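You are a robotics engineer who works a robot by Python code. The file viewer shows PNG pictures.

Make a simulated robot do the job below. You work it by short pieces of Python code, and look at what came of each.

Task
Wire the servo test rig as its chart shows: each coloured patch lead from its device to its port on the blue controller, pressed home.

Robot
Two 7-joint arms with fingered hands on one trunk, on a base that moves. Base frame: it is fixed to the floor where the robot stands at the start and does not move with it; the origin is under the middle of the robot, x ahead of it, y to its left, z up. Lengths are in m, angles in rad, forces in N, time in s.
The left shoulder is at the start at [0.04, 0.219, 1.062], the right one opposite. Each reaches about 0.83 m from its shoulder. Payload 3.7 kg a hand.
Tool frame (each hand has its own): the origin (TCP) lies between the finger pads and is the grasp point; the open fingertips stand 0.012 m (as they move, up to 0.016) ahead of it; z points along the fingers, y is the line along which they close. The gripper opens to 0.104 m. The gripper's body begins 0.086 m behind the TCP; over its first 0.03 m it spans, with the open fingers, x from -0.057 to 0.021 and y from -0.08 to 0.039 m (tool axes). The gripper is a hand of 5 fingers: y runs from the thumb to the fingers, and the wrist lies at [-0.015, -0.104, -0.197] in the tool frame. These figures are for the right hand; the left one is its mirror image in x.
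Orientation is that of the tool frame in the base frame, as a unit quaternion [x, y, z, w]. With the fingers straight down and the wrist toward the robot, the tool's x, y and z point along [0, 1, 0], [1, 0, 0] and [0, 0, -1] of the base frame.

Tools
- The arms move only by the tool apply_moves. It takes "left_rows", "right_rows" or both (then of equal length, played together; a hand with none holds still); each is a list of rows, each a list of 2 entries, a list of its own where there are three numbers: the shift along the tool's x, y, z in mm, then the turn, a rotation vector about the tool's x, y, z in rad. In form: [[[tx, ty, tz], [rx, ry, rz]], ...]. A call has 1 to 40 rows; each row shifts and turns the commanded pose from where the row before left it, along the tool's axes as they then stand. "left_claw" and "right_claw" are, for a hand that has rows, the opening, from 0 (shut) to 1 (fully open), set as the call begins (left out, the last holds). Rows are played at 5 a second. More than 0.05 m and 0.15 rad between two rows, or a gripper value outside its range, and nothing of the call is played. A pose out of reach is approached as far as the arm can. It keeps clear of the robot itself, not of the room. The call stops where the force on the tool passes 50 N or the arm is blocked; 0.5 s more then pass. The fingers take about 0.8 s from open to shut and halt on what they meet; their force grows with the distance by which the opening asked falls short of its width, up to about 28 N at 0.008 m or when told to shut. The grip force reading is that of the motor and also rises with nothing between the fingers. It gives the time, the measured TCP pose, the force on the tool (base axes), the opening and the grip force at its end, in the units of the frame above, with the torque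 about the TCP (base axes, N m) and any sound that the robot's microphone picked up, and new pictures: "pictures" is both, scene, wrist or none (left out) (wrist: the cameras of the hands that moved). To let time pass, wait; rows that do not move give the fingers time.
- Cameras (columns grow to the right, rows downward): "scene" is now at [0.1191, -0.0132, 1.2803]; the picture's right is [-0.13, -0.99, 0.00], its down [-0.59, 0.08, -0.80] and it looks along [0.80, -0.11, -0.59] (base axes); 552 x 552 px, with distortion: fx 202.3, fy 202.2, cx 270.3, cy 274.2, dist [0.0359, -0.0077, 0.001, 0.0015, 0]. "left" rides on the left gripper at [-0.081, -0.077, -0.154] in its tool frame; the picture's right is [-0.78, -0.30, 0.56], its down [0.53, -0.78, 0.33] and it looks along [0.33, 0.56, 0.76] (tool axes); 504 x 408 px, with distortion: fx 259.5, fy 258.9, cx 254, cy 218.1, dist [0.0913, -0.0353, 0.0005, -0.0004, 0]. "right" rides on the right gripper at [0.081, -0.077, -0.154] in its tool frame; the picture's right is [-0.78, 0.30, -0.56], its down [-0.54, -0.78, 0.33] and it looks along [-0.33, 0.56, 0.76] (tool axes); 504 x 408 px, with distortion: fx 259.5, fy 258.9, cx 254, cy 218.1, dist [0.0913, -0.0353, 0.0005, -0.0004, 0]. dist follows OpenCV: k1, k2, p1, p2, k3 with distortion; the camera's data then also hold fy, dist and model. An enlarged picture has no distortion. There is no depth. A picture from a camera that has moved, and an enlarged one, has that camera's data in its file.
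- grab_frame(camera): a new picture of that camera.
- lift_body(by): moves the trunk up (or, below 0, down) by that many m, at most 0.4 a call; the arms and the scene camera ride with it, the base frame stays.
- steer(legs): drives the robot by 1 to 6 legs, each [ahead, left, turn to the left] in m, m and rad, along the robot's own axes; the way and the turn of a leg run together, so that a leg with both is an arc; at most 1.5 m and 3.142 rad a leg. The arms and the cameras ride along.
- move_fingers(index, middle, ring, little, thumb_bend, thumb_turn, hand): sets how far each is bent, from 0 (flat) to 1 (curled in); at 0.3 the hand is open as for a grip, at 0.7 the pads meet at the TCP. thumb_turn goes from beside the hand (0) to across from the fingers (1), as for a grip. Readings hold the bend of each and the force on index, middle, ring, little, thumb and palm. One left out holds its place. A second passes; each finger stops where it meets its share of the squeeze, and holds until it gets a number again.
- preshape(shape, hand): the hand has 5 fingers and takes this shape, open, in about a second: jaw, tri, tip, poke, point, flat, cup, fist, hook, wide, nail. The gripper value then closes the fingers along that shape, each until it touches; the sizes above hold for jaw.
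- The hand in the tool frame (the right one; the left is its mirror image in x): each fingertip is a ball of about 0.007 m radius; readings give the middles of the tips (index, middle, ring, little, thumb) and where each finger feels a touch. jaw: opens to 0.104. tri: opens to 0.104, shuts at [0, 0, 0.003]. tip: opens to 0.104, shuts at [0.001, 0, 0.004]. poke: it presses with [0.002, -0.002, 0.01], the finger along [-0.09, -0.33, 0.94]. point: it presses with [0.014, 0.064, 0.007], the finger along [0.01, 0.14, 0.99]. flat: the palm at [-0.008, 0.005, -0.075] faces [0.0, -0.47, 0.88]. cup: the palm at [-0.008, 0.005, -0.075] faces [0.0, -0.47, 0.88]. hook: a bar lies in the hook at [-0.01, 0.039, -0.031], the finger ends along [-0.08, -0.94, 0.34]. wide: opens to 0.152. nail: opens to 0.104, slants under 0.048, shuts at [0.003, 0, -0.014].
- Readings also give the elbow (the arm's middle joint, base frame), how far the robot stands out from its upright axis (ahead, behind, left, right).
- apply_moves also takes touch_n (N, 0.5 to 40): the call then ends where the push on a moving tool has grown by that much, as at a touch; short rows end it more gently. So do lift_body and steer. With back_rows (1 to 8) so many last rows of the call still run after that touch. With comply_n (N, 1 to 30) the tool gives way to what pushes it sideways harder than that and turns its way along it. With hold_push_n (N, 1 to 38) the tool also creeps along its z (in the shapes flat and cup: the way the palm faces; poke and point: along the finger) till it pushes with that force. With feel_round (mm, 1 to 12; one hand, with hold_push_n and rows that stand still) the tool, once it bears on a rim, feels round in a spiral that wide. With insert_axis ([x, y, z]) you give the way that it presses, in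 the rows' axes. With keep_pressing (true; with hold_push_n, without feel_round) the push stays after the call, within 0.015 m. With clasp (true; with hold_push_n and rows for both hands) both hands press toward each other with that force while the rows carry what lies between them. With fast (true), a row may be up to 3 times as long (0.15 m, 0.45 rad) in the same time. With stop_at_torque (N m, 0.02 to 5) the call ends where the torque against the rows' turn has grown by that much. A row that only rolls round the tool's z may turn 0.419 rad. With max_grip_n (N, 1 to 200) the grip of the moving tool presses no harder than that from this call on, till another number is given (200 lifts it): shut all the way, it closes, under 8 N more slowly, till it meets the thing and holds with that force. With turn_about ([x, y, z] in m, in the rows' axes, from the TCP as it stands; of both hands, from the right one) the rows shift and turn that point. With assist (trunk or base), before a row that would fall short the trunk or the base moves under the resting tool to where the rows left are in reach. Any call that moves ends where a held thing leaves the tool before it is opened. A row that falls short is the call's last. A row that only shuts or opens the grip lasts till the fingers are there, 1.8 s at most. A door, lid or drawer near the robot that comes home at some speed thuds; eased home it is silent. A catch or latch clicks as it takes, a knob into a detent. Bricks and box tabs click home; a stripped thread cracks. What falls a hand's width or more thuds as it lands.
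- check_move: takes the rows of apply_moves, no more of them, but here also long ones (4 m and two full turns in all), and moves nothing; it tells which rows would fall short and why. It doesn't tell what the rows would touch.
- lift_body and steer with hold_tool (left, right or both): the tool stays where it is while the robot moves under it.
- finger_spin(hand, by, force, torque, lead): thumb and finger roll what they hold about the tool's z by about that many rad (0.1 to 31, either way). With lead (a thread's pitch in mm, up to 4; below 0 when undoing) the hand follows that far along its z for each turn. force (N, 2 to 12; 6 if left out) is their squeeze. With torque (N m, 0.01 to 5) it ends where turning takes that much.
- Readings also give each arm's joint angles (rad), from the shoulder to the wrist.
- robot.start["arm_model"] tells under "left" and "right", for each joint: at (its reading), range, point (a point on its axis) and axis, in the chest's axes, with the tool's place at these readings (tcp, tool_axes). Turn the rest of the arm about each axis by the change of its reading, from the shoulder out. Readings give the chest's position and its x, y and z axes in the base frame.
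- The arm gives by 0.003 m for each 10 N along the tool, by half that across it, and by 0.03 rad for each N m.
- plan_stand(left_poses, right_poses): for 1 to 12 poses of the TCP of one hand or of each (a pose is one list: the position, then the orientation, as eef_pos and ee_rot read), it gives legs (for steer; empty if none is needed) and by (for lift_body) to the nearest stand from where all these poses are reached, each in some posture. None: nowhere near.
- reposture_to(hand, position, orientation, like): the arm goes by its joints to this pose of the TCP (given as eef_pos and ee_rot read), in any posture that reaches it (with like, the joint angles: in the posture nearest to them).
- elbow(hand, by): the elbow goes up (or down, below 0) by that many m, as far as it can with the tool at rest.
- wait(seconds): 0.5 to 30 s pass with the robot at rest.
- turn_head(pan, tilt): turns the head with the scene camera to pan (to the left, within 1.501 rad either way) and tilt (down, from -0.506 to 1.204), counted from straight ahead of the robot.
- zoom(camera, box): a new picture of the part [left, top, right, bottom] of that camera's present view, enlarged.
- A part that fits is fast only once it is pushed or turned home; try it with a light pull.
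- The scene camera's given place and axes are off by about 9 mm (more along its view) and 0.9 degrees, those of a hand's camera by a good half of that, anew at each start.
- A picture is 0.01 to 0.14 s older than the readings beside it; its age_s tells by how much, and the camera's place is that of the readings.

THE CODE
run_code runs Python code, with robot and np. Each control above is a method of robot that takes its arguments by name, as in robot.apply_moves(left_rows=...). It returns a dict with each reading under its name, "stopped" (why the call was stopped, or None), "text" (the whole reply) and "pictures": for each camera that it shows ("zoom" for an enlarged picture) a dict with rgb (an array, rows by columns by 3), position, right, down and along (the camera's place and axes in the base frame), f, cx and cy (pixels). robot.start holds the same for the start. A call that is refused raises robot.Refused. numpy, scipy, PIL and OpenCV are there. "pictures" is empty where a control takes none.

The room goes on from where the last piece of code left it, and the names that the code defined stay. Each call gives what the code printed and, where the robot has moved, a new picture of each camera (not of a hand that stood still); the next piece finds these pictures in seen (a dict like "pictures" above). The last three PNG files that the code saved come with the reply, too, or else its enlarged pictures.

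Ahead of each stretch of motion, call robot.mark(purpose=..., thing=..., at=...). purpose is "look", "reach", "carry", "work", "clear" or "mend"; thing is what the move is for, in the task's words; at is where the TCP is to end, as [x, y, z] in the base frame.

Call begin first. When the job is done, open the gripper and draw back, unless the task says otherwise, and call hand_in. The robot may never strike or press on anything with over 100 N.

Request:
begin()

```text
The code runs in /workdir/runs/start0.
time: 0.0
left_eef_pos: [0.526, 0.2667, 0.9662]
left_ee_rot: [0.707, 0.707, -0.001, -0.001]
left_contact_force: [-0.1, 0.0, -0.3]
left_torque: [0.01, -0.01, 0.0]
left_opening: 0.1036
left_gripper_force: 0.0
left_shape: jaw
left_bend: [0.3, 0.3, 0.3, 0.3, 0.3, 0.97]
left_finger forces: [0.1, 0.0, 0.0, 0.1, 0.0, 0.0]
left_fingertips: [[-0.0059, 0.0573, 0.0035], [0.0112, 0.0594, 0.0042], [0.0282, 0.0605, 0.0], [0.0434, 0.0579, -0.019], [0.0, -0.0591, 0.0029]]
left_joint angles: [1.031, 0.656, -0.396, 1.854, 0.782, -1.906, 0.513]
left_elbow: [0.271, 0.408, 0.9463]
right_eef_pos: [0.4905, -0.2468, 0.9976]
right_ee_rot: [0.707, 0.707, 0.0, -0.001]
right_contact_force: [-0.4, 0.5, 0.0]
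right_torque: [0.0, 0.0, 0.02]
right_opening: 0.1034
right_gripper_force: 0.0
right_shape: jaw
right_bend: [0.3, 0.3, 0.3, 0.3, 0.3, 0.97]
right_finger forces: [0.1, 0.0, 0.0, 0.0, 0.0, 0.1]
right_fingertips: [[0.0064, 0.0578, 0.0034], [-0.0103, 0.058, 0.0036], [-0.0286, 0.0587, -0.0001], [-0.0421, 0.0576, -0.0195], [-0.0002, -0.0596, 0.0027]]
right_joint angles: [1.395, 0.929, -0.867, 1.967, -1.997, 1.733, -2.309]
right_elbow: [0.2416, -0.4645, 1.04]
trunk travel left (down, up): [-0.299, 0.172]
robot x, y, heading: [0.0033, 0.0015, 0.0]
stands out: [0.603, 0.399, 0.484, 0.542]
chest position: [0.0017, -0.0003, 1.0623]
chest axes: [[1.0, 0.0, -0.0018], [0.0, 1.0, 0.0001], [0.0018, -0.0001, 1.0]]
head pan, tilt: [-0.134, 0.635]
at 0 s; pictures: scene, right, left
```

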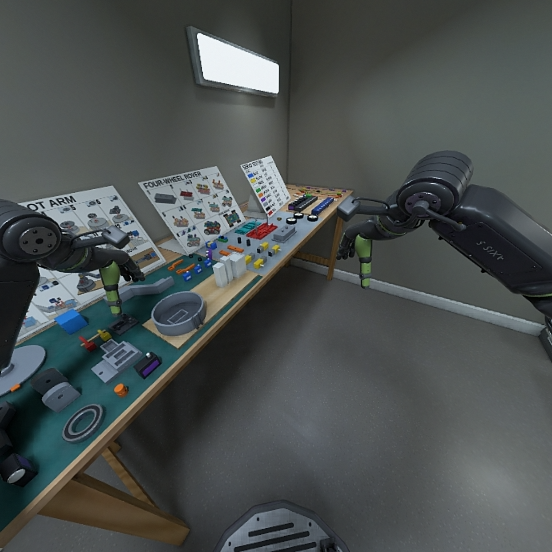

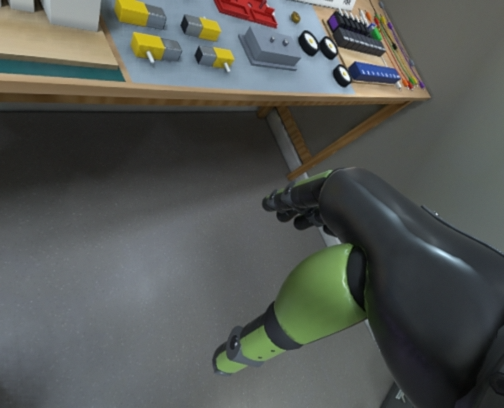

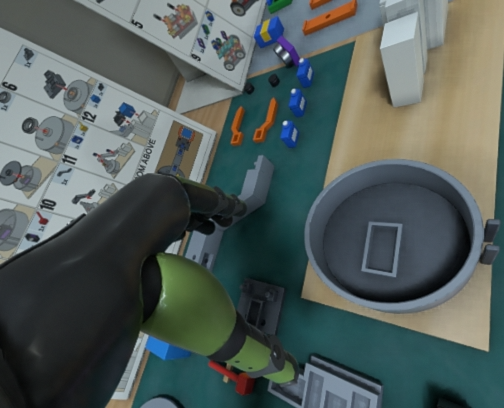

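```python
import numpy as np, cv2
from PIL import Image
print(robot.start.keys())
print(robot.start['arm_model'])
z=robot.zoom(camera='scene', box=[230,140,370,280])
print({k:(v if k!='rgb' else v.shape) for k,v in z['pictures']['zoom'].items()})
Image.fromarray(z['pictures']['zoom']['rgb']).save('a.png')
z=robot.zoom(camera='right', box=[300,0,440,120])
Image.fromarray(z['pictures']['zoom']['rgb']).save('b.png')
print({k:(v if k!='rgb' else v.shape) for k,v in robot.start['pictures']['scene'].items()})
```

```text
dict_keys(['stopped', 'text', 'time', 'left_eef_pos', 'left_ee_rot', 'left_contact_force', 'left_torque', 'left_opening', 'left_gripper_force', 'left_shape', 'left_bend', 'left_finger forces', 'left_fingertips', 'left_joint angles', 'left_elbow', 'right_eef_pos', 'right_ee_rot', 'right_contact_force', 'right_torque', 'right_opening', 'right_gripper_force', 'right_shape', 'right_bend', 'right_finger forces', 'right_fingertips', 'right_joint angles', 'right_elbow', 'trunk travel left (down, up)', 'robot x, y, heading', 'stands out', 'chest position', 'chest axes', 'head pan, tilt', 'pictures', 'arm_model'])
{'left': {'at': [1.03149, 0.65555, -0.39636, 1.85406, 0.78261, -1.90555, 0.514], 'range': [[-1.15192, 2.96706], [-0.40143, 2.56563], [-2.56563, 2.56563], [0.03491, 2.51327], [-2.86234, 2.86234], [-2.00713, 2.00713], [-3.00197, 3.00197]], 'point': [[0.0381, 0.1508, 0.0006], [0.0381, 0.2193, 0.0006], [0.1029, 0.2773, -0.038], [0.2676, 0.4065, -0.1147], [0.3272, 0.373, -0.0477], [0.4183, 0.2806, 0.1034], [0.4515, 0.2806, 0.0595]], 'axis': [[0.0, -1.0, 0.0001], [0.512, 0.0001, 0.859], [-0.681, -0.6095, 0.406], [0.2853, -0.7314, -0.6194], [-0.4573, 0.4641, -0.7586], [-0.3916, -0.871, -0.2968], [-0.6039, -0.0001, 0.7971]], 'slides': [False, False, False, False, False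, False, False], 'tcp': [0.5233, 0.2656, -0.0936], 'tool_axes': [[-0.0004, 1.0, -0.0001], [1.0, 0.0004, 0.0026], [0.0026, -0.0001, -1.0]]}, 'right': {'at': [1.39469, 0.92886, -0.86778, 1.96681, -1.99631, 1.73311, -2.30837], 'range': [[-1.15192, 2.96706], [-0.40143, 2.56563], [-2.56563, 2.56563], [0.03491, 2.51327], [-2.86234, 2.86234], [-2.00713, 2.00713], [-3.00197, 3.00197]], 'point': [[0.0381, -0.1505, 0.0007], [0.0381, -0.219, 0.0007], [0.0942, -0.2952, -0.0092], [0.2394, -0.4639, -0.0216], [0.2962, -0.4067, 0.0302], [0.382, -0.2613, 0.1357], [0.4152, -0.2612, 0.0918]], 'axis': [[0.0, -1.0, 0.0001], [-0.1734, -0.0001, -0.9849], [0.5897, -0.801, -0.1037], [-0.3777, -0.3869, 0.8412], [0.4311, 0.7305, 0.5296], [-0.5905, 0.6722, -0.4465], [0.6035, 0.0005, -0.7973]], 'slides': [False, False, False, False, False, False, False], 'tcp': [0.4869, -0.2462, -0.0614], 'tool_axes': [[-0.0006, 1.0, 0.0002], [1.0, 0.0006, 0.0022], [0.0022, 0.0002, -1.0]]}}
{'position': array([ 0.1191, -0.0132,  1.2803]), 'right': array([-1.337e-01, -9.910e-01,  1.000e-04]), 'down': array([-0.5891,  0.0794, -0.8041]), 'along': array([ 0.7969, -0.1076, -0.5945]), 'f': 804.1, 'cx': 159.9, 'cy': 527.9, 'age_s': 0.055, 'rgb': (552, 552, 3)}
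{'position': array([ 0.1191, -0.0132,  1.2803]), 'right': array([-1.337e-01, -9.910e-01,  1.000e-04]), 'down': array([-0.5891,  0.0794, -0.8041]), 'along': array([ 0.7969, -0.1076, -0.5945]), 'f': 202.3, 'cx': 270.3, 'cy': 274.2, 'fy': 202.2, 'dist': array([ 0.0359, -0.0077,  0.001 ,  0.0015,  0.    ]), 'model': 'radial', 'age_s': 0.055, 'rgb': (552, 552, 3)}
at 0 s; pictures: a.png, b.png
```

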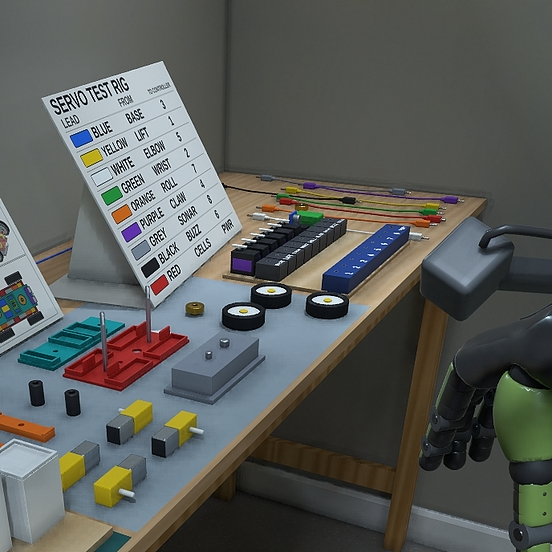

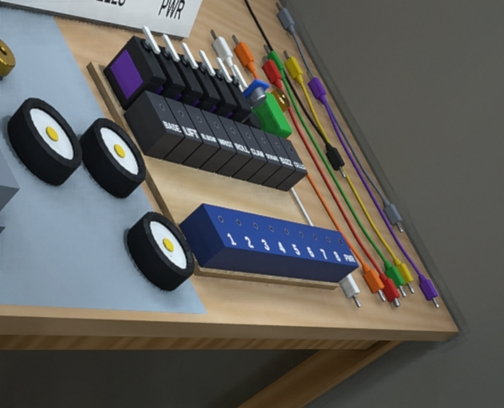

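```python
from scipy.spatial.transform import Rotation as R
def ray(p,u,v):
    if 'dist' in p:
        K=np.array([[p['f'],0,p['cx']],[0,p.get('fy',p['f']),p['cy']],[0,0,1]])
        x,y=cv2.undistortPointsIter(np.array([[[u,v]]],float),K,np.array(p['dist']),None,None,(3,50,1e-9))[0,0]
    else:
        x,y=(u-p['cx'])/p['f'],(v-p['cy'])/p['f']
    d=np.array(p['along'])+x*np.array(p['right'])+y*np.array(p['down'])
    return np.array(p['position']),d/np.linalg.norm(d)
def onz(p,u,v,z):
    o,d=ray(p,u,v); return o+d*(z-o[2])/d[2]
def tri(*rs):
    A=np.zeros((3,3));b=np.zeros(3)
    for o,d in rs:
        M=np.eye(3)-np.outer(d,d);A+=M;b+=M@o
    x=np.linalg.solve(A,b)
    return x,[np.linalg.norm(np.cross(x-o,d)) for o,d in rs]
def proj(p,X):
    X=np.atleast_2d(X)-p['position']
    c=np.stack([X@p['right'],X@p['down'],X@p['along']],1)
    K=np.array([[p['f'],0,p['cx']],[0,p.get('fy',p['f']),p['cy']],[0,0,1]])
    return cv2.projectPoints(c,np.zeros(3),np.zeros(3),K,np.array(p.get('dist',np.zeros(5)),float))[0][:,0]
def zoom(cam,box,name=None):
    p=robot.zoom(camera=cam,box=[int(b) for b in box])['pictures']['zoom']
    if name: Image.fromarray(p['rgb']).save(name)
    return p
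np.set_printoptions(precision=4,suppress=True,linewidth=150)
zs=zoom('scene',[230,140,370,280]); zr=zoom('right',[300,0,440,120])
for a,b in [((243,311),(52,133)),((271,290),(119,151)),((327,301),(169,245)),((490,198),(459,332))]:
    print(tri(ray(zs,*a),ray(zr,*b)))
S=robot.start['pictures']['scene'];L=robot.start['pictures']['left']
c=zoom('scene',[235,150,295,220],'a.png')
c=zoom('scene',[270,175,360,235],'b.png')
```

```text
(array([ 1.066 , -0.2463,  0.9043]), [np.float64(0.0033906152953526916), np.float64(0.0033906152953525966)])
(array([ 1.1073, -0.2917,  0.9125]), [np.float64(0.002014978434388419), np.float64(0.0020149784343886177)])
(array([ 1.0099, -0.3336,  0.9321]), [np.float64(0.001832704288847997), np.float64(0.0018327042888477425)])
(array([ 1.5838, -0.8164,  0.8858]), [np.float64(0.010011239758035799), np.float64(0.010011239758035863)])
at 0 s; pictures: a.png, b.png
```

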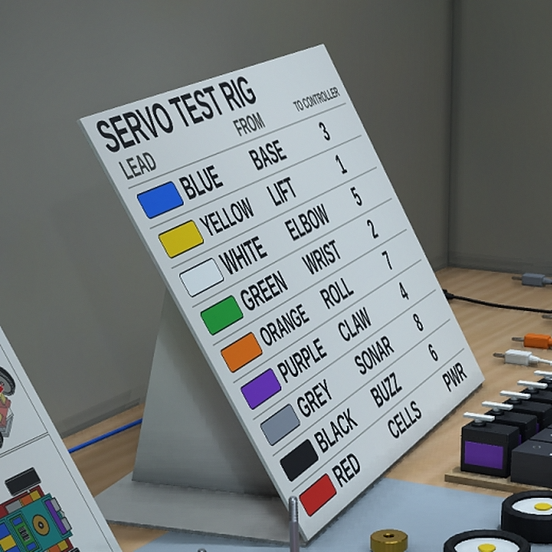

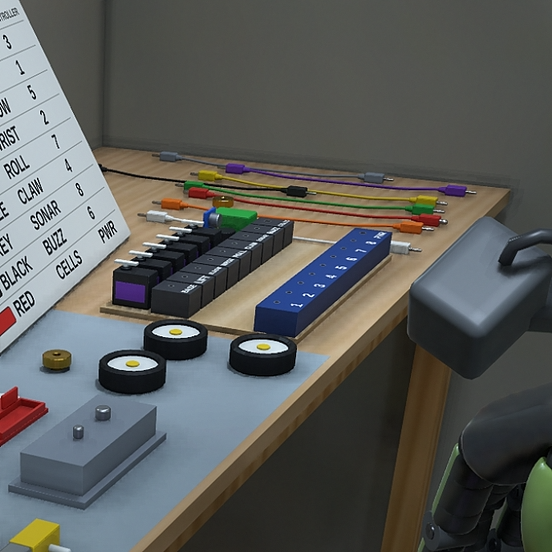

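```python
z1=zoom('scene',[130,230,270,370],'a.png')
z2=zoom('left',[230,0,504,380],'b.png')
z3=zoom('scene',[0,200,552,552],'c.png')
```

```text
at 0 s; pictures: a.png, b.png, c.png
```

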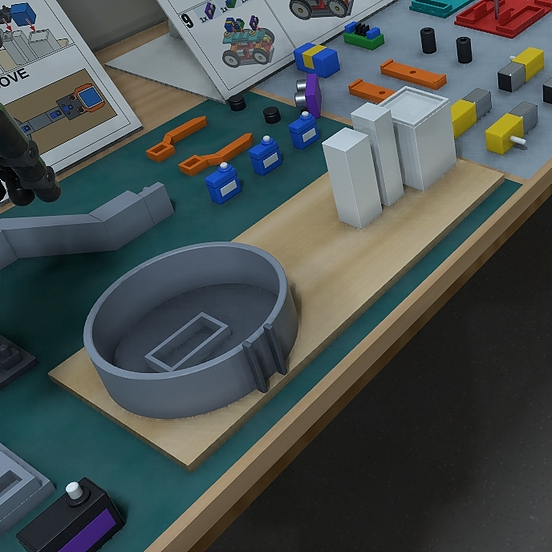

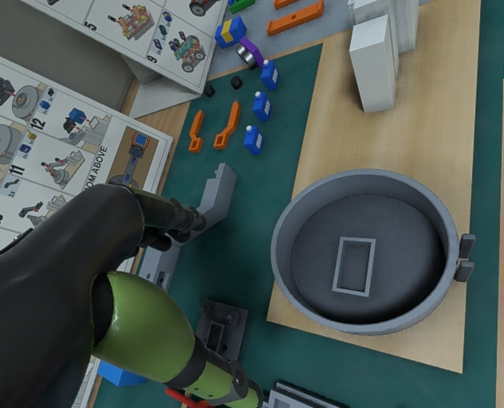

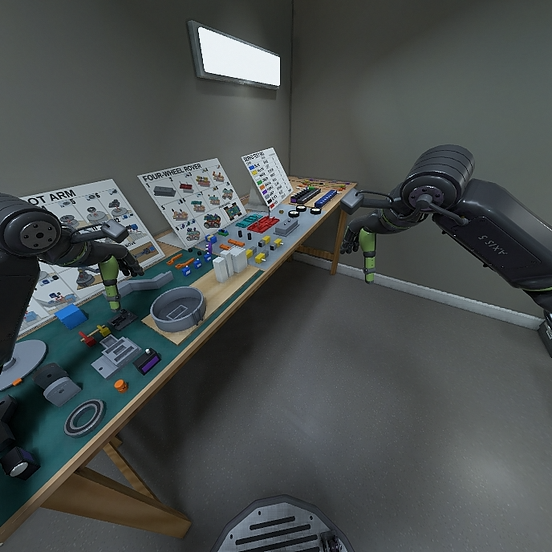

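```python
for a,b in [((49,375),(267,320)),((190,467),(463,372)),((237,100),(210,88)),((272,113),(237,81))]:
    print(tri(ray(z1,*a),ray(z2,*b)))
for zt in (0.80,0.83,0.86):
    print(zt,[onz(z3,*q,zt) for q in [(0,531),(130,410),(357,183),(290,178)]], onz(zs,490,198,zt), onz(zs,152,520,zt))
```

```text
(array([0.5298, 0.2875, 0.8349]), [np.float64(0.0023342898450876043), np.float64(0.0023342898450877435)])
(array([0.4358, 0.169 , 0.8425]), [np.float64(0.0010296681467082407), np.float64(0.0010296681467082739)])
(array([0.9063, 0.2231, 0.8329]), [np.float64(0.004123644840042012), np.float64(0.0041236448400422026)])
(array([0.8743, 0.182 , 0.8314]), [np.float64(0.0030438046458764185), np.float64(0.003043804645876209)])
0.8 [array([0.1889, 0.3708, 0.8   ]), array([0.3263, 0.2483, 0.8   ]), array([ 1.9083, -0.9989,  0.8   ]), array([ 2.1599, -0.4578,  0.8   ])] [ 1.905  -1.0063  0.8   ] [ 0.7774 -0.094   0.8   ]
0.83 [array([0.1845, 0.3468, 0.83  ]), array([0.3133, 0.232 , 0.83  ]), array([ 1.7966, -0.9373,  0.83  ]), array([ 2.0324, -0.4301,  0.83  ])] [ 1.7934 -0.9442  0.83  ] [ 0.7363 -0.0889  0.83  ]
0.86 [array([0.1802, 0.3228, 0.86  ]), array([0.3004, 0.2157, 0.86  ]), array([ 1.6848, -0.8758,  0.86  ]), array([ 1.905 , -0.4023,  0.86  ])] [ 1.6819 -0.8822  0.86  ] [ 0.6952 -0.0839  0.86  ]
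at 0 s; pictures: none, as the robot has not moved
```

```python
zt=0.827
Rr=robot.start['pictures']['right']
print('edge right cam',[onz(Rr,*q,zt) for q in [(0,81),(200,90),(430,98)]], onz(zr,459,332,zt))
print('edge left cam',[onz(L,*q,zt) for q in [(497,200),(503,380)]])
print('edge scene',[onz(z3,*q,zt) for q in [(0,531),(130,410),(357,183)]], onz(zs,490,198,zt), onz(zs,152,520,zt))
for n,a,b in [('ctl1',(340,271),(219,215)),('ctl end',(395,229),(343,248)),('wheel',(327,301),(169,245))]:
    print(n,onz(zs,*a,zt+0.035),onz(zr,*b,zt+0.035))
for n,a,b in [('purple',(449,199),(428,288)),('purple2',(310,185),(318,88)),('grey',(267,177),(286,18)),('white',(413,235),(350,286))]:
    print(n,onz(zs,*a,zt+0.005),onz(zr,*b,zt+0.005))
zoom('scene',[150,440,400,552],'a.png');
zoom('scene',[280,180,360,300],'b.png');
```

```text
edge right cam [array([0.6099, 0.0265, 0.827 ]), array([ 0.81  , -0.1262,  0.827 ]), array([ 1.8254, -0.9369,  0.827 ])] [ 1.8384 -0.9447  0.827 ]
edge left cam [array([0.531 , 0.0916, 0.827 ]), array([0.4155, 0.1741, 0.827 ])]
edge scene [array([0.185 , 0.3492, 0.827 ]), array([0.3146, 0.2336, 0.827 ]), array([ 1.8078, -0.9435,  0.827 ])] [ 1.8046 -0.9504  0.827 ] [ 0.7404 -0.0894  0.827 ]
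ctl1 [ 1.3027 -0.453   0.862 ] [ 1.3325 -0.4365  0.862 ]
ctl end [ 1.5015 -0.6173  0.862 ] [ 1.5439 -0.6189  0.862 ]
wheel [ 1.1835 -0.3955  0.862 ] [ 1.2065 -0.3901  0.862 ]
purple [ 1.79   -0.8511  0.832 ] [ 1.8347 -0.8587  0.832 ]
purple2 [ 1.9423 -0.5949  0.832 ] [ 2.0383 -0.6048  0.832 ]
grey [ 2.0261 -0.5179  0.832 ] [ 2.1421 -0.5261  0.832 ]
white [ 1.5602 -0.6798  0.832 ] [ 1.5899 -0.68    0.832 ]
at 0 s; pictures: a.png, b.png
```

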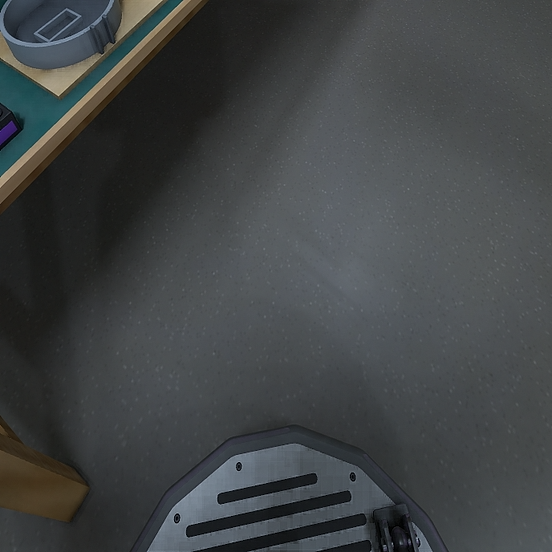

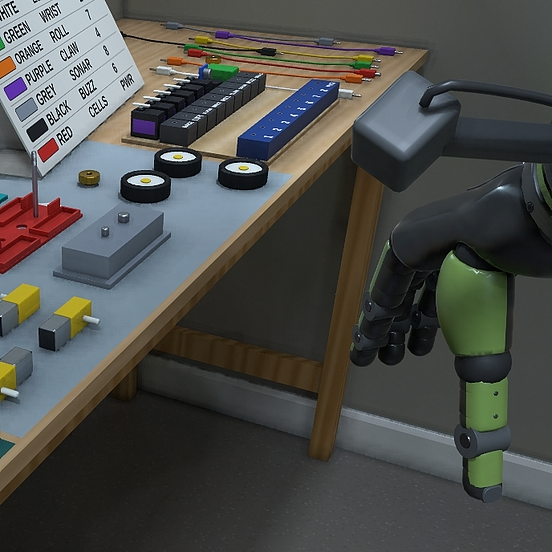

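```python
ang=np.radians(-38.5); U=np.array([np.cos(ang),np.sin(ang),0]); N=np.array([-np.sin(ang),np.cos(ang),0]); D0=0.402
def sd(p): return np.array([p@U,p@N-D0,p[2]])
zc=zoom('scene',[235,150,295,220])
print('blue',sd(onz(zc,70,451,0.829)),sd(onz(zc,140,423,0.829)))
print('chart foot',sd(onz(zc,310,545,0.829)),sd(onz(zc,483,385,0.829)),sd(onz(zc,100,518,0.829)),sd(onz(zc,130,478,0.829)))
print('black',sd(onz(zc,445,295,0.829)))
print('back corner',sd(onz(z3,290,178,zt)))
print('wall',[sd(onz(z3,*q,0)) for q in [(340,281),(450,310),(540,333)]])
print('rover foot',sd(onz(z3,190,254,zt)),sd(onz(z3,247,221,zt)))
zoom('scene',[220,190,260,230],'a.png');
zoom('scene',[145,225,195,275],'b.png');
zoom('scene',[275,175,315,215],'c.png');
```

```text
blue [1.1701 0.5437 0.829 ] [1.2614 0.537  0.829 ]
chart foot [1.0932 0.2607 0.829 ] [1.5181 0.3272 0.829 ] [1.0578 0.4275 0.829 ] [1.1422 0.4608 0.829 ]
black [1.7981 0.5113 0.829 ]
back corner [1.87   0.5324 0.827 ]
wall [array([ 1.7541, -0.1075,  0.    ]), array([ 1.8473, -0.9819,  0.    ]), array([ 1.9139, -1.5278,  0.    ])]
rover foot [0.5452 0.312  0.827 ] [0.9255 0.3076 0.827 ]
at 0 s; pictures: a.png, b.png, c.png
```

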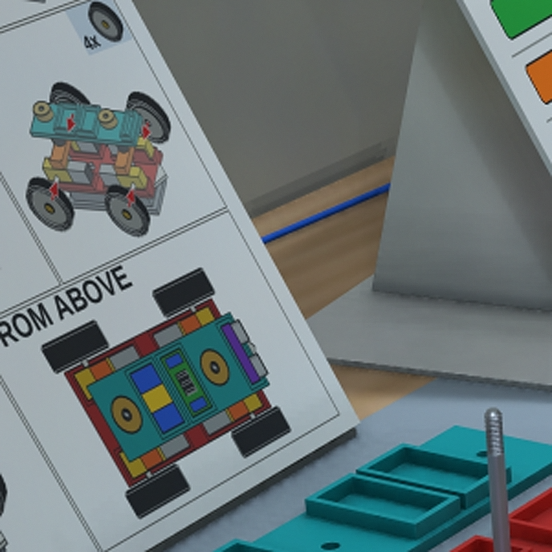

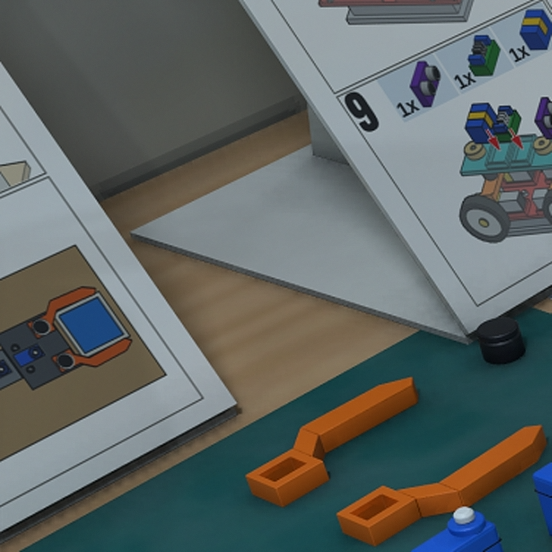

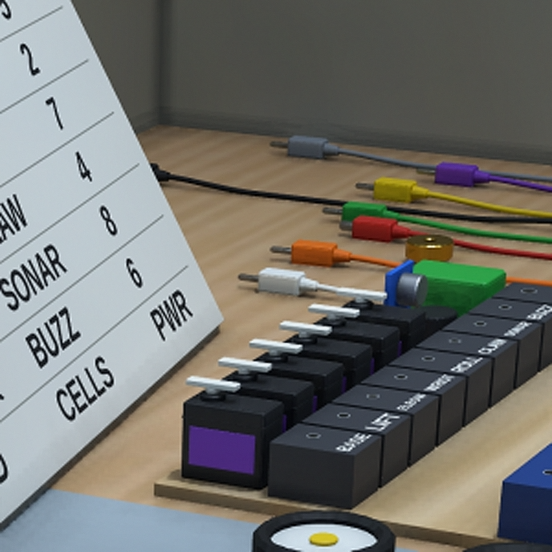

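```python
def arc_leg(cur,tgt):
    dx,dy=tgt[0]-cur[0],tgt[1]-cur[1]; th=tgt[2]-cur[2]
    c,s=np.cos(cur[2]),np.sin(cur[2]); v=np.array([c*dx+s*dy,-s*dx+c*dy])
    if abs(th)<1e-4: return [float(v[0]),float(v[1]),0.0]
    V=np.array([[np.sin(th),-(1-np.cos(th))],[1-np.cos(th),np.sin(th)]])/th
    w=np.linalg.solve(V,v); return [float(w[0]),float(w[1]),float(th)]
def show(r,keys=None):
    for k,v in r.items():
        if k in('text','pictures'): continue
        if keys is None or any(q in k for q in keys): print(k,v)
P=1.02*U+(D0-0.46)*N
robot.mark(purpose='reach',thing='servo test rig and its patch leads',at=[float(x) for x in (P+0.5*N+0.25*U)[:2]]+[1.15])
r=robot.lift_body(by=0.16); show(r,['stopped','eef_pos','travel'])
leg=arc_leg([0.0033,0.0015,0],[P[0],P[1],np.radians(51.5)]); print(P,leg)
r=robot.steer(legs=[leg]); print(r['text'])
```

```text
stopped None
left_eef_pos [0.527, 0.2659, 1.124]
right_eef_pos [0.4915, -0.2462, 1.1571]
trunk travel left (down, up) [-0.459, 0.012]
[ 0.7622 -0.6804  0.    ] [0.400620391591364, -0.9763648243984195, 0.8988445647770797]
time: 8.5
left_eef_pos: [0.884, -0.1162, 1.1252]
left_ee_rot: [0.339, 0.941, -0.001, -0.001]
left_contact_force: [-0.7, -0.5, -0.1]
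left_torque: [-0.03, 0.02, -0.02]
left_opening: 0.1036
left_gripper_force: 0.0
left_shape: jaw
left_bend: [0.3, 0.3, 0.3, 0.3, 0.3, 0.97]
left_finger forces: [0.0, 0.0, 0.0, 0.0, 0.0, 0.0]
left_fingertips: [[-0.0059, 0.0573, 0.0035], [0.0112, 0.0594, 0.0042], [0.0282, 0.0605, 0.0], [0.0434, 0.0579, -0.019], [0.0, -0.0591, 0.0029]]
left_joint angles: [1.031, 0.656, -0.396, 1.857, 0.785, -1.908, 0.515]
left_elbow: [0.6084, -0.2263, 1.1065]
right_eef_pos: [1.2556, -0.4705, 1.1573]
right_ee_rot: [0.338, 0.941, -0.002, -0.001]
right_contact_force: [0.4, -0.5, -0.6]
right_torque: [0.02, 0.02, -0.01]
right_opening: 0.1034
right_gripper_force: 0.0
right_shape: jaw
right_bend: [0.3, 0.3, 0.3, 0.3, 0.3, 0.97]
right_finger forces: [0.1, 0.0, 0.1, 0.1, 0.1, 0.0]
right_fingertips: [[0.0064, 0.0578, 0.0034], [-0.0103, 0.058, 0.0036], [-0.0286, 0.0587, -0.0001], [-0.0421, 0.0576, -0.0195], [-0.0002, -0.0596, 0.0027]]
right_joint angles: [1.396, 0.93, -0.867, 1.969, -1.993, 1.735, -2.307]
right_elbow: [1.2657, -0.8019, 1.2011]
trunk travel left (down, up): [-0.459, 0.012]
robot x, y, heading: [0.7506, -0.6898, 0.877]
stands out: [0.603, 0.298, 0.484, 0.543]
chest position: [0.7545, -0.6904, 1.222]
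chest axes: [[0.6376, 0.7703, -0.0028], [-0.7704, 0.6376, 0.0005], [0.0022, 0.0019, 1.0]]
head pan, tilt: [-0.134, 0.635]
cut short: leg 1
at 9 s; pictures: scene, right, left
```

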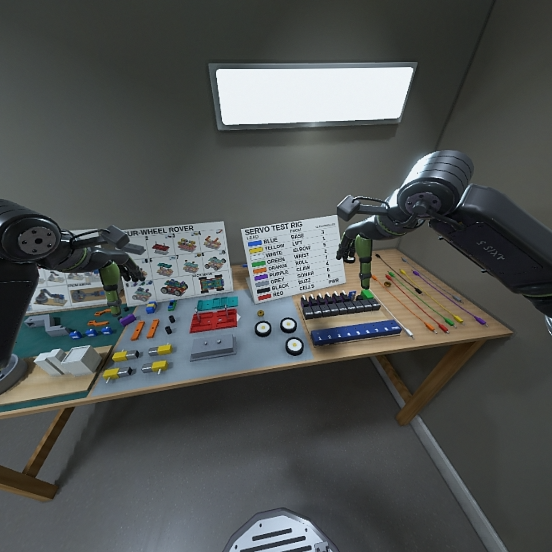

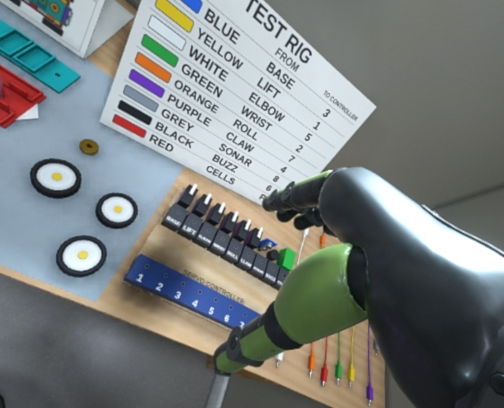

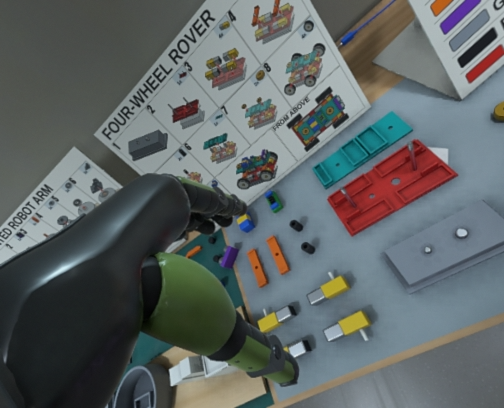

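```python
print(r['stopped'], r.get('cut short'))
S1=seen['scene'];L1=seen['left'];R1=seen['right']
za=zoom('scene',[295,265,405,375],'a.png')
zb=zoom('scene',[370,230,520,380],'b.png')
zc=zoom('scene',[205,240,275,310],'c.png')
```

```text
None leg 1
at 9 s; pictures: a.png, b.png, c.png
```

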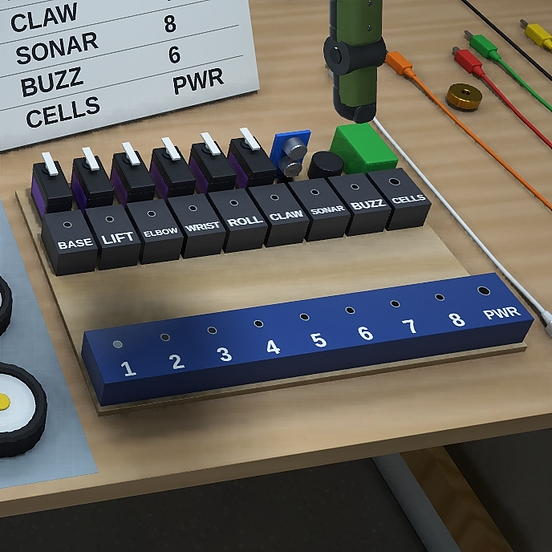

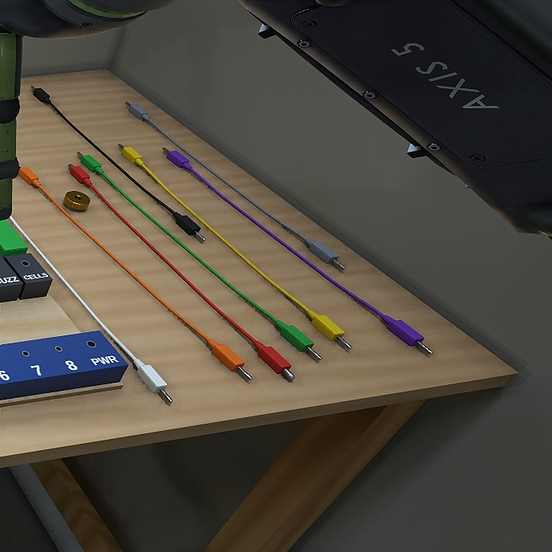

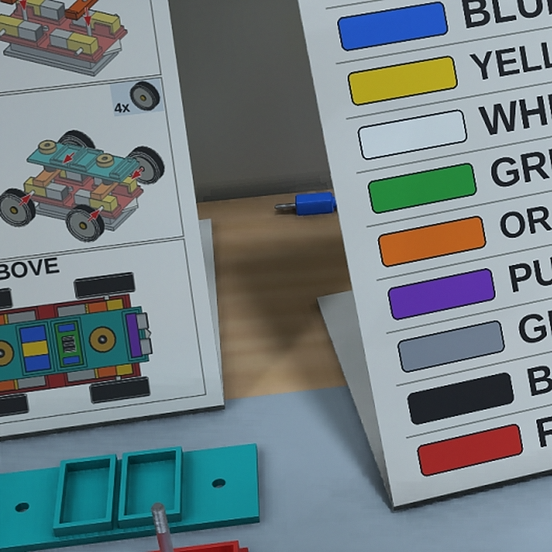

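```python
zd=zoom('left',[310,0,430,97],'a.png')
ze=zoom('right',[115,170,315,332],'b.png')
zf=zoom('right',[260,300,394,408],'c.png')
```

```text
at 9 s; pictures: a.png, b.png, c.png
```

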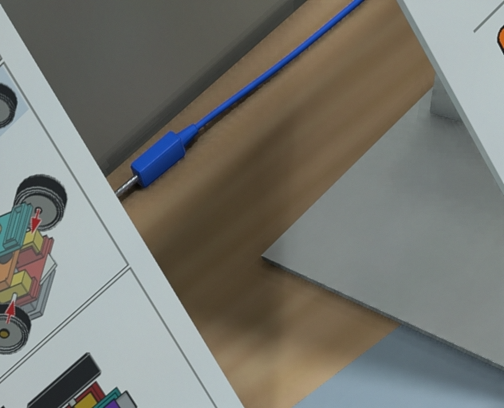

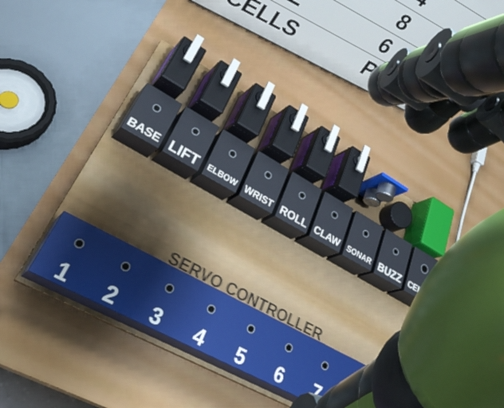

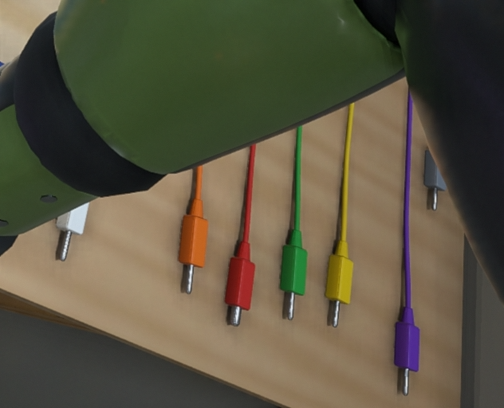

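```python
devS=[(67,225),(109,219),(151,214),(193,208),(233,203),(274,197),(315,192),(355,187),(394,182)]
ctlS=[(118,344),(165,337),(212,330),(259,323),(304,317),(350,310),(395,304),(440,297),(484,291)]
devR=[(157,108),(195,132),(232,154),(268,175),(302,196),(334,215),(365,234),(395,251),(424,269)]
ctlR=[(79,243),(125,266),(169,288),(211,309),(251,329),(289,348),(324,366)]
for a,b in list(zip(devS,devR))+list(zip(ctlS,ctlR)):
    x,e=tri(ray(za,*a),ray(ze,*b)); print(x,sd(x),np.round(e[0],4))
print('pins')
for a,b in [((169,403),(62,259)),((249,379),(187,291)),((292,379),(233,324)),((318,360),(288,317)),((349,348),(333,324)),((430,354),(403,393)),((343,269),(433,208))]:
    x,e=tri(ray(zb,*a),ray(zf,*b)); print(x,sd(x),np.round(e[0],4))
x,e=tri(ray(zc,315,204),ray(zd,158,159));print('blue',x,sd(x),e)
x,e=tri(ray(zc,317,297),ray(zd,262,256));print('foot',x,sd(x),e)
```

```text
[ 1.3273 -0.3388  0.8781] [1.2497 0.1591 0.8781] 0.0087
[ 1.3515 -0.3596  0.8798] [1.2815 0.1579 0.8798] 0.0086
[ 1.3782 -0.3792  0.8779] [1.3147 0.1592 0.8779] 0.0091
[ 1.4054 -0.399   0.8769] [1.3483 0.1606 0.8769] 0.0094
[ 1.4334 -0.4186  0.8736] [1.3824 0.1627 0.8736] 0.0091
[ 1.4596 -0.4387  0.8735] [1.4154 0.1633 0.8735] 0.0097
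[ 1.4879 -0.4592  0.871 ] [1.4503 0.1649 0.871 ] 0.0101
[ 1.5196 -0.4789  0.8656] [1.4874 0.1691 0.8656] 0.0105
[ 1.5488 -0.4998  0.8628] [1.5233 0.171  0.8628] 0.0102
[ 1.2611 -0.4237  0.8748] [1.2507 0.0515 0.8748] 0.0095
[ 1.287  -0.4438  0.8742] [1.2835 0.0519 0.8742] 0.0096
[ 1.3134 -0.4641  0.8735] [1.3168 0.0524 0.8735] 0.0098
[ 1.34   -0.4847  0.8728] [1.3505 0.0528 0.8728] 0.0101
[ 1.3679 -0.5051  0.8695] [1.3849 0.0543 0.8695] 0.0098
[ 1.395  -0.5259  0.8687] [1.4191 0.0548 0.8687] 0.0101
[ 1.4217 -0.5467  0.8673] [1.4529 0.0552 0.8673] 0.0106
pins
[ 1.4879 -0.6658  0.8322] [1.5789 0.0032 0.8322] 0.0108
[ 1.5689 -0.7154  0.8315] [1.6732 0.0148 0.8315] 0.0118
[ 1.5994 -0.7465  0.8288] [1.7164 0.0094 0.8288] 0.0123
[ 1.6468 -0.7626  0.8269] [1.7635 0.0263 0.8269] 0.012
[ 1.6845 -0.783   0.8271] [1.8057 0.0339 0.8271] 0.0129
[ 1.7298 -0.844   0.8265] [1.8792 0.0143 0.8265] 0.0133
[ 1.8296 -0.7663  0.8213] [1.9089 0.1372 0.8213] 0.0122
blue [1.4281 0.1255 0.8136] [1.0396 0.5852 0.8136] [np.float64(0.0037295632194891517), np.float64(0.0037295632194892904)]
foot [1.3561 0.0423 0.8131] [1.0349 0.4753 0.8131] [np.float64(0.002029402264793312), np.float64(0.0020294022647930642)]
at 9 s; pictures: none, as the robot has not moved
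```

```python
import time, os
print(os.cpu_count())
zg=zoom('scene',[420,305,466,351],'a.png')
zh=zoom('right',[298,352,368,408],'b.png')
zi=zoom('scene',[345,275,391,321],'c.png')
```

```text
2
at 9 s; pictures: a.png, b.png, c.png
```

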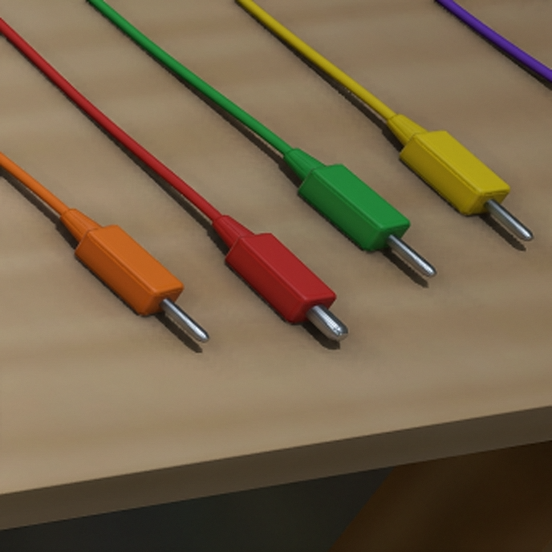

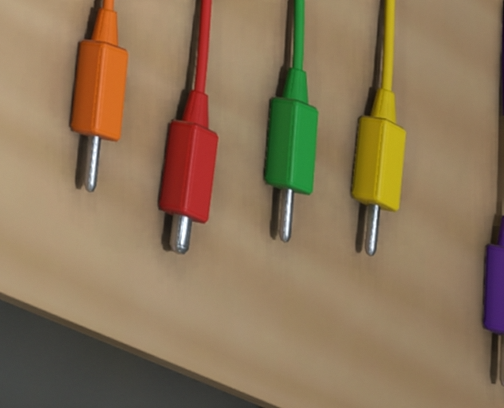

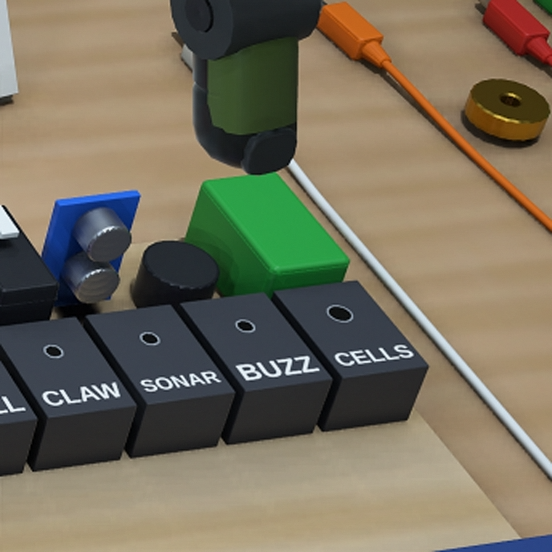

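```python
zj=zoom('scene',[180,280,315,415],'a.png')
zk=zoom('right',[0,30,300,290],'b.png')
zl=zoom('left',[250,20,504,330],'c.png')
```

```text
at 9 s; pictures: a.png, b.png, c.png
```

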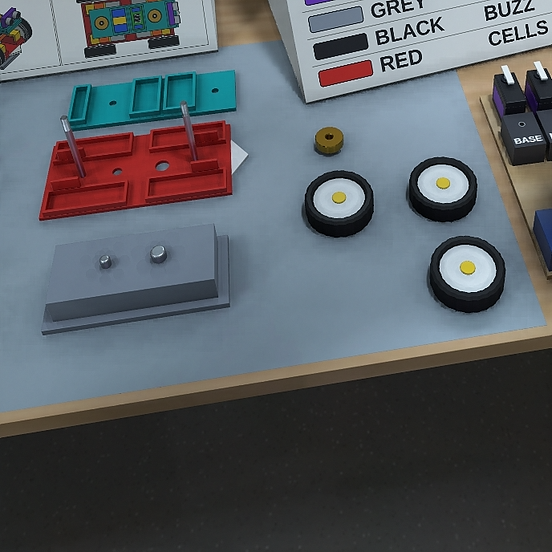

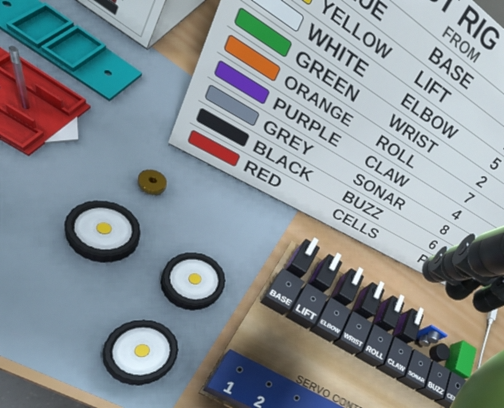

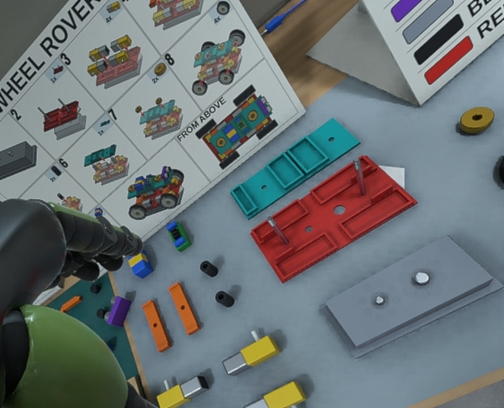

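```python
zm=zoom('scene',[225,195,365,335],'a.png')
zn=zoom('scene',[325,185,445,305],'b.png')
zo=zoom('scene',[70,215,190,335],'c.png')
```

```text
at 9 s; pictures: a.png, b.png, c.png
```

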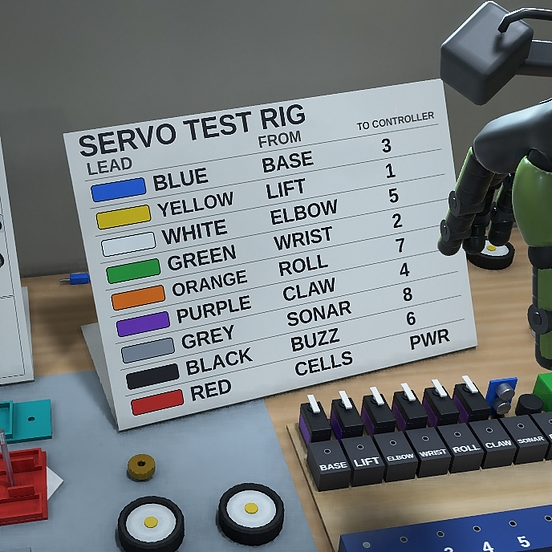

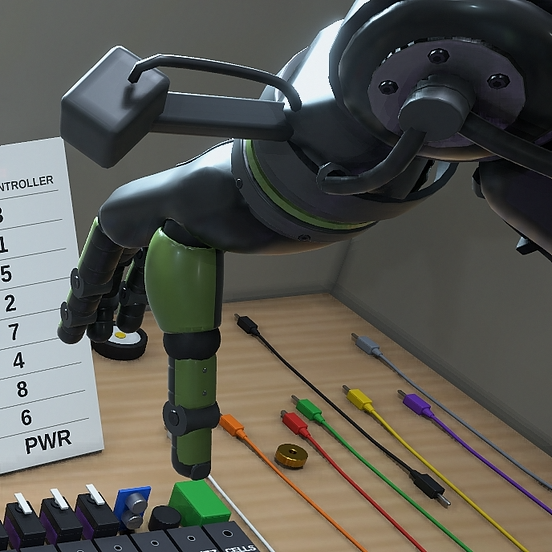

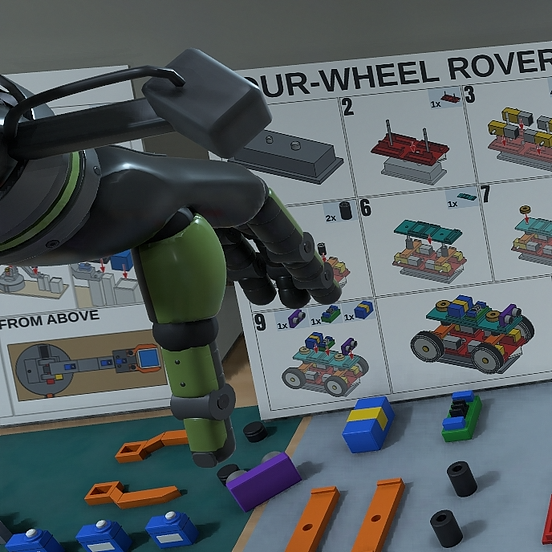

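```python
from scipy.optimize import least_squares
def camR(p):
    M=np.stack([p['right'],p['down'],p['along']],1); u,_,vt=np.linalg.svd(M); return u@vt
def norm_xy(p,u,v):
    if 'dist' in p:
        K=np.array([[p['f'],0,p['cx']],[0,p.get('fy',p['f']),p['cy']],[0,0,1]])
        return cv2.undistortPointsIter(np.array([[[u,v]]],float),K,np.array(p['dist']),None,None,(3,50,1e-9))[0,0]
    return np.array([(u-p['cx'])/p['f'],(v-p['cy'])/p['f']])
OBS=[]  # cam,pos,R,xy,sigma(rad),point name
def ob(cam,p,name,u,v,spx=1.0):
    OBS.append((cam,np.array(p['position'],float),camR(p),norm_xy(p,u,v),max(spx/p['f'],0.0008),name))
def obs(name,*L_):
    for cam,p,u,v,*s in L_: ob(cam,p,name,u,v,*s)
obs('wA',('scene',zj,339,197),('right',zk,104,228),('scene',zs,243,311),('right',zr,52,133))
obs('wB',('scene',zj,443,183),('right',zk,194,279),('scene',zs,271,290),('right',zr,119,151))
obs('wC',('scene',zj,467,268),('right',zk,141,351),('scene',zs,327,301),('right',zr,169,245))
obs('nut',('scene',zj,329,136),('right',zk,153,180),('left',zl,477,117),('scene',zs,194,305))
obs('tealR',('scene',zj,215,90),('right',zk,119,70),('left',zl,334,136))
obs('tealL',('scene',zj,112,102),('left',zl,264,187))
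obs('paper',('scene',zj,248,155),('right',zk,78,139),('left',zl,405,167))
obs('peg1',('scene',zj,157,252),('left',zl,422,277),('scene',zs,224,342,1.5))
obs('peg2',('scene',zj,105,259),('left',zl,379,299),('scene',zs,209,353,1.5))
obs('bluec',('scene',zc,315,204,3),('left',zd,158,159,3))
obs('foot',('scene',zc,317,297,2),('left',zd,262,256,2))
obs('b1',('scene',z1,49,375),('left',z2,267,320));obs('b2',('scene',z1,190,467),('left',z2,463,372))
for i in range(9):
    ob('scene',za,'dev%d'%i,*devS[i]); ob('right',ze,'dev%d'%i,*devR[i]); ob('scene',za,'ctl%d'%i,*ctlS[i])
    if i<7: ob('right',ze,'ctl%d'%i,*ctlR[i])
obs('tO',('scene',zg,205,338,3),('right',zh,91,187,3));obs('tR',('scene',zg,341,334,3),('right',zh,181,248,3))
obs('tG',('scene',zg,432,273,3),('right',zh,285,238,3));obs('tY',('scene',zg,529,236,3),('right',zh,371,251,3))
obs('tP',('scene',zb,430,354,1.5),('right',zf,403,393,1.5),('right',zr,436,305,2))
KNOWN={}
def toolT(r,h): return np.array(r[h+'_eef_pos']),R.from_quat(r[h+'_ee_rot']).as_matrix()
for h,pp,pts,hp,hpts in [('right',zn,{0:(70,333),4:(193,461)},R1,{0:(270,203),4:(228,361)}),('left',zo,{0:(326,292),4:(209,450)},L1,{0:(238,207),4:(283,370)})]:
    p0,M=toolT(r,h)
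    for k in pts:
        KNOWN[h+str(k)]=(p0+M@np.array(r[h+'_fingertips'][k]),0.002)
        ob('scene',pp,h+str(k),*pts[k],3); ob(h,hp,h+str(k),*hpts[k],2)
CAMS=['scene','left','right']; CAL={c:np.zeros(6) for c in CAMS}; PTS={}
def grid(g):
    u=np.array([np.cos(g[3]),np.sin(g[3]),0]);n=np.array([-u[1],u[0],0]);o={}
    for i in range(9):
        o['ctl%d'%i]=g[:3]+u*g[4]*i; o['dev%d'%i]=g[:3]+u*(g[4]*i+g[7])+n*g[5]+np.array([0,0,g[6]])
    return o
G=np.array([1.26,-0.42,0.87,ang,0.033,0.108,0,0])
def BA(verbose=True,gprior=None):
    global G
    names=sorted({o[5] for o in OBS if o[5][:3] not in('dev','ctl')})
    for n_ in names:
        if n_ not in PTS:
            rs=[(o[1],o[2]@np.r_[o[3],1]/np.linalg.norm(np.r_[o[3],1])) for o in OBS if o[5]==n_]
            PTS[n_]=KNOWN[n_][0] if n_ in KNOWN else tri(*rs)[0]
    x0=np.r_[np.concatenate([CAL[c] for c in CAMS]),G,np.concatenate([PTS[n_] for n_ in names])]
    def f(x,det=False):
        cal={c:(x[6*i:6*i+3],R.from_rotvec(x[6*i+3:6*i+6]).as_matrix()) for i,c in enumerate(CAMS)}
        P_=dict(zip(names,x[26:].reshape(-1,3)));P_.update(grid(x[18:26]));res=[]
        for cam,o,M,xy,s,n_ in OBS:
            t,Q=cal[cam]; c=Q.T@(M.T@(P_[n_]-o)-t); res.append((c[:2]/c[2]-xy)/s)
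        if det: return res,P_
        for n_,(X,s) in KNOWN.items():
            if n_ in P_: res.append((P_[n_]-X)/s)
        for i,c in enumerate(CAMS):
            k=1 if c=='scene' else 0.6
            res+= [x[6*i:6*i+3]/(k*np.array([.005,.005,.008])),x[6*i+3:6*i+6]/(k*0.012)]
        res.append([(P_['wA'][2]-P_['wB'][2])/.0005,(P_['wA'][2]-P_['wC'][2])/.0005]+[(P_['tO'][2]-P_[k][2])/.0007 for k in('tR','tG','tY','tP')])
        return np.concatenate(res)
    s=least_squares(f,x0,loss='soft_l1',f_scale=2,x_scale=0.01)
    for i,c in enumerate(CAMS): CAL[c]=s.x[6*i:6*i+6].copy()
    G=s.x[18:26].copy(); res,P_=f(s.x,True); PTS.update(P_)
    if verbose:
        cov=np.linalg.inv(s.jac.T@s.jac); sg=np.sqrt(np.diag(cov))
        print('rms',np.sqrt(np.mean(np.square(res))),'G',G,'sg',sg[18:26]); 
        for i,c in enumerate(CAMS): print(c,CAL[c],sg[6*i:6*i+6])
        print([(o[0],o[5],np.round(e,1)) for o,e in zip(OBS,res) if np.linalg.norm(e)>2.5])
BA()
for k,v in PTS.items(): print(k,v,sd(v))
```

```text
rms 0.6097537126294182 G [ 1.2542 -0.4174  0.8806 -0.6742  0.032   0.1081 -0.0006 -0.    ] sg [0.0015 0.0015 0.0027 0.0027 0.0002 0.0008 0.0011 0.0006]
scene [-0.0014  0.0048  0.0161  0.0122 -0.0116  0.0188] [0.0021 0.0018 0.002  0.003  0.0028 0.0023]
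left [ 0.0021 -0.0028  0.0033  0.0018 -0.0024  0.0004] [0.0017 0.0017 0.0024 0.0041 0.0047 0.0043]
right [-0.0023 -0.0013  0.0002 -0.0069 -0.0001 -0.0031] [0.0015 0.0014 0.0019 0.0025 0.0027 0.0024]
[('scene', 'tealR', array([ 2.8, -2.2])), ('right', 'tealR', array([-3.5,  2.8])), ('left', 'tealR', array([-3.6,  0. ]))]
b1 [0.5272 0.2787 0.8548] [0.2391 0.1443 0.8548]
b2 [0.4403 0.1688 0.8548] [0.2395 0.0042 0.8548]
bluec [1.3976 0.1045 0.8466] [1.0288 0.5498 0.8466]
foot [1.3295 0.0263 0.8454] [1.024  0.4462 0.8454]
left0 [ 0.9254 -0.0755  1.122 ] [0.7712 0.115  1.122 ]
left4 [ 0.8441 -0.1626  1.1227] [ 0.7618 -0.0038  1.1227]
nut [ 1.2081 -0.1992  0.8609] [1.0695 0.1942 0.8609]
paper [ 1.1489 -0.1527  0.8513] [0.9942 0.1938 0.8513]
peg1 [ 1.0189 -0.2029  0.8858] [0.9237 0.0735 0.8858]
peg2 [ 0.9882 -0.178   0.886 ] [0.8842 0.0738 0.886 ]
right0 [ 1.2878 -0.4216  1.154 ] [1.2703 0.0698 1.154 ]
right4 [ 1.2183 -0.5178  1.1558] [ 1.2758 -0.0489  1.1558]
tG [ 1.6027 -0.7389  0.8557] [1.7143 0.0174 0.8557]
tO [ 1.5348 -0.6963  0.8556] [1.6345 0.0085 0.8556]
tP [ 1.676  -0.8124  0.8556] [1.8174 0.0056 0.8556]
tR [ 1.561  -0.7236  0.8556] [1.6721 0.0034 0.8556]
tY [ 1.6368 -0.7573  0.8557] [1.7524 0.0242 0.8557]
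tealL [ 1.1025 -0.0016  0.8546] [0.8638 0.2831 0.8546]
tealR [ 1.1891 -0.0582  0.8479] [0.9668 0.2926 0.8479]
wA [ 1.1607 -0.2588  0.8664] [1.0695 0.118  0.8664]
wB [ 1.2306 -0.3153  0.8664] [1.1593 0.1173 0.8664]
wC [ 1.1772 -0.3818  0.8665] [1.1589 0.032  0.8665]
ctl0 [ 1.2542 -0.4174  0.8806] [1.2414 0.0521 0.8806]
dev0 [ 1.3217 -0.3329  0.88  ] [1.2416 0.1602 0.88  ]
ctl1 [ 1.2793 -0.4374  0.8806] [1.2734 0.052  0.8806]
dev1 [ 1.3467 -0.3529  0.88  ] [1.2737 0.1602 0.88  ]
ctl2 [ 1.3043 -0.4574  0.8806] [1.3055 0.052  0.8806]
dev2 [ 1.3718 -0.3729  0.88  ] [1.3057 0.1601 0.88  ]
ctl3 [ 1.3293 -0.4774  0.8806] [1.3375 0.0519 0.8806]
dev3 [ 1.3968 -0.3929  0.88  ] [1.3377 0.16   0.88  ]
ctl4 [ 1.3543 -0.4974  0.8806] [1.3696 0.0518 0.8806]
dev4 [ 1.4218 -0.4129  0.88  ] [1.3698 0.1599 0.88  ]
ctl5 [ 1.3794 -0.5174  0.8806] [1.4016 0.0517 0.8806]
dev5 [ 1.4469 -0.4329  0.88  ] [1.4018 0.1599 0.88  ]
ctl6 [ 1.4044 -0.5374  0.8806] [1.4337 0.0517 0.8806]
dev6 [ 1.4719 -0.4529  0.88  ] [1.4339 0.1598 0.88  ]
ctl7 [ 1.4294 -0.5574  0.8806] [1.4657 0.0516 0.8806]
dev7 [ 1.4969 -0.4729  0.88  ] [1.4659 0.1597 0.88  ]
ctl8 [ 1.4545 -0.5774  0.8806] [1.4977 0.0515 0.8806]
dev8 [ 1.522  -0.4929  0.88  ] [1.498  0.1597 0.88  ]
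at 9 s; pictures: none, as the robot has not moved
```

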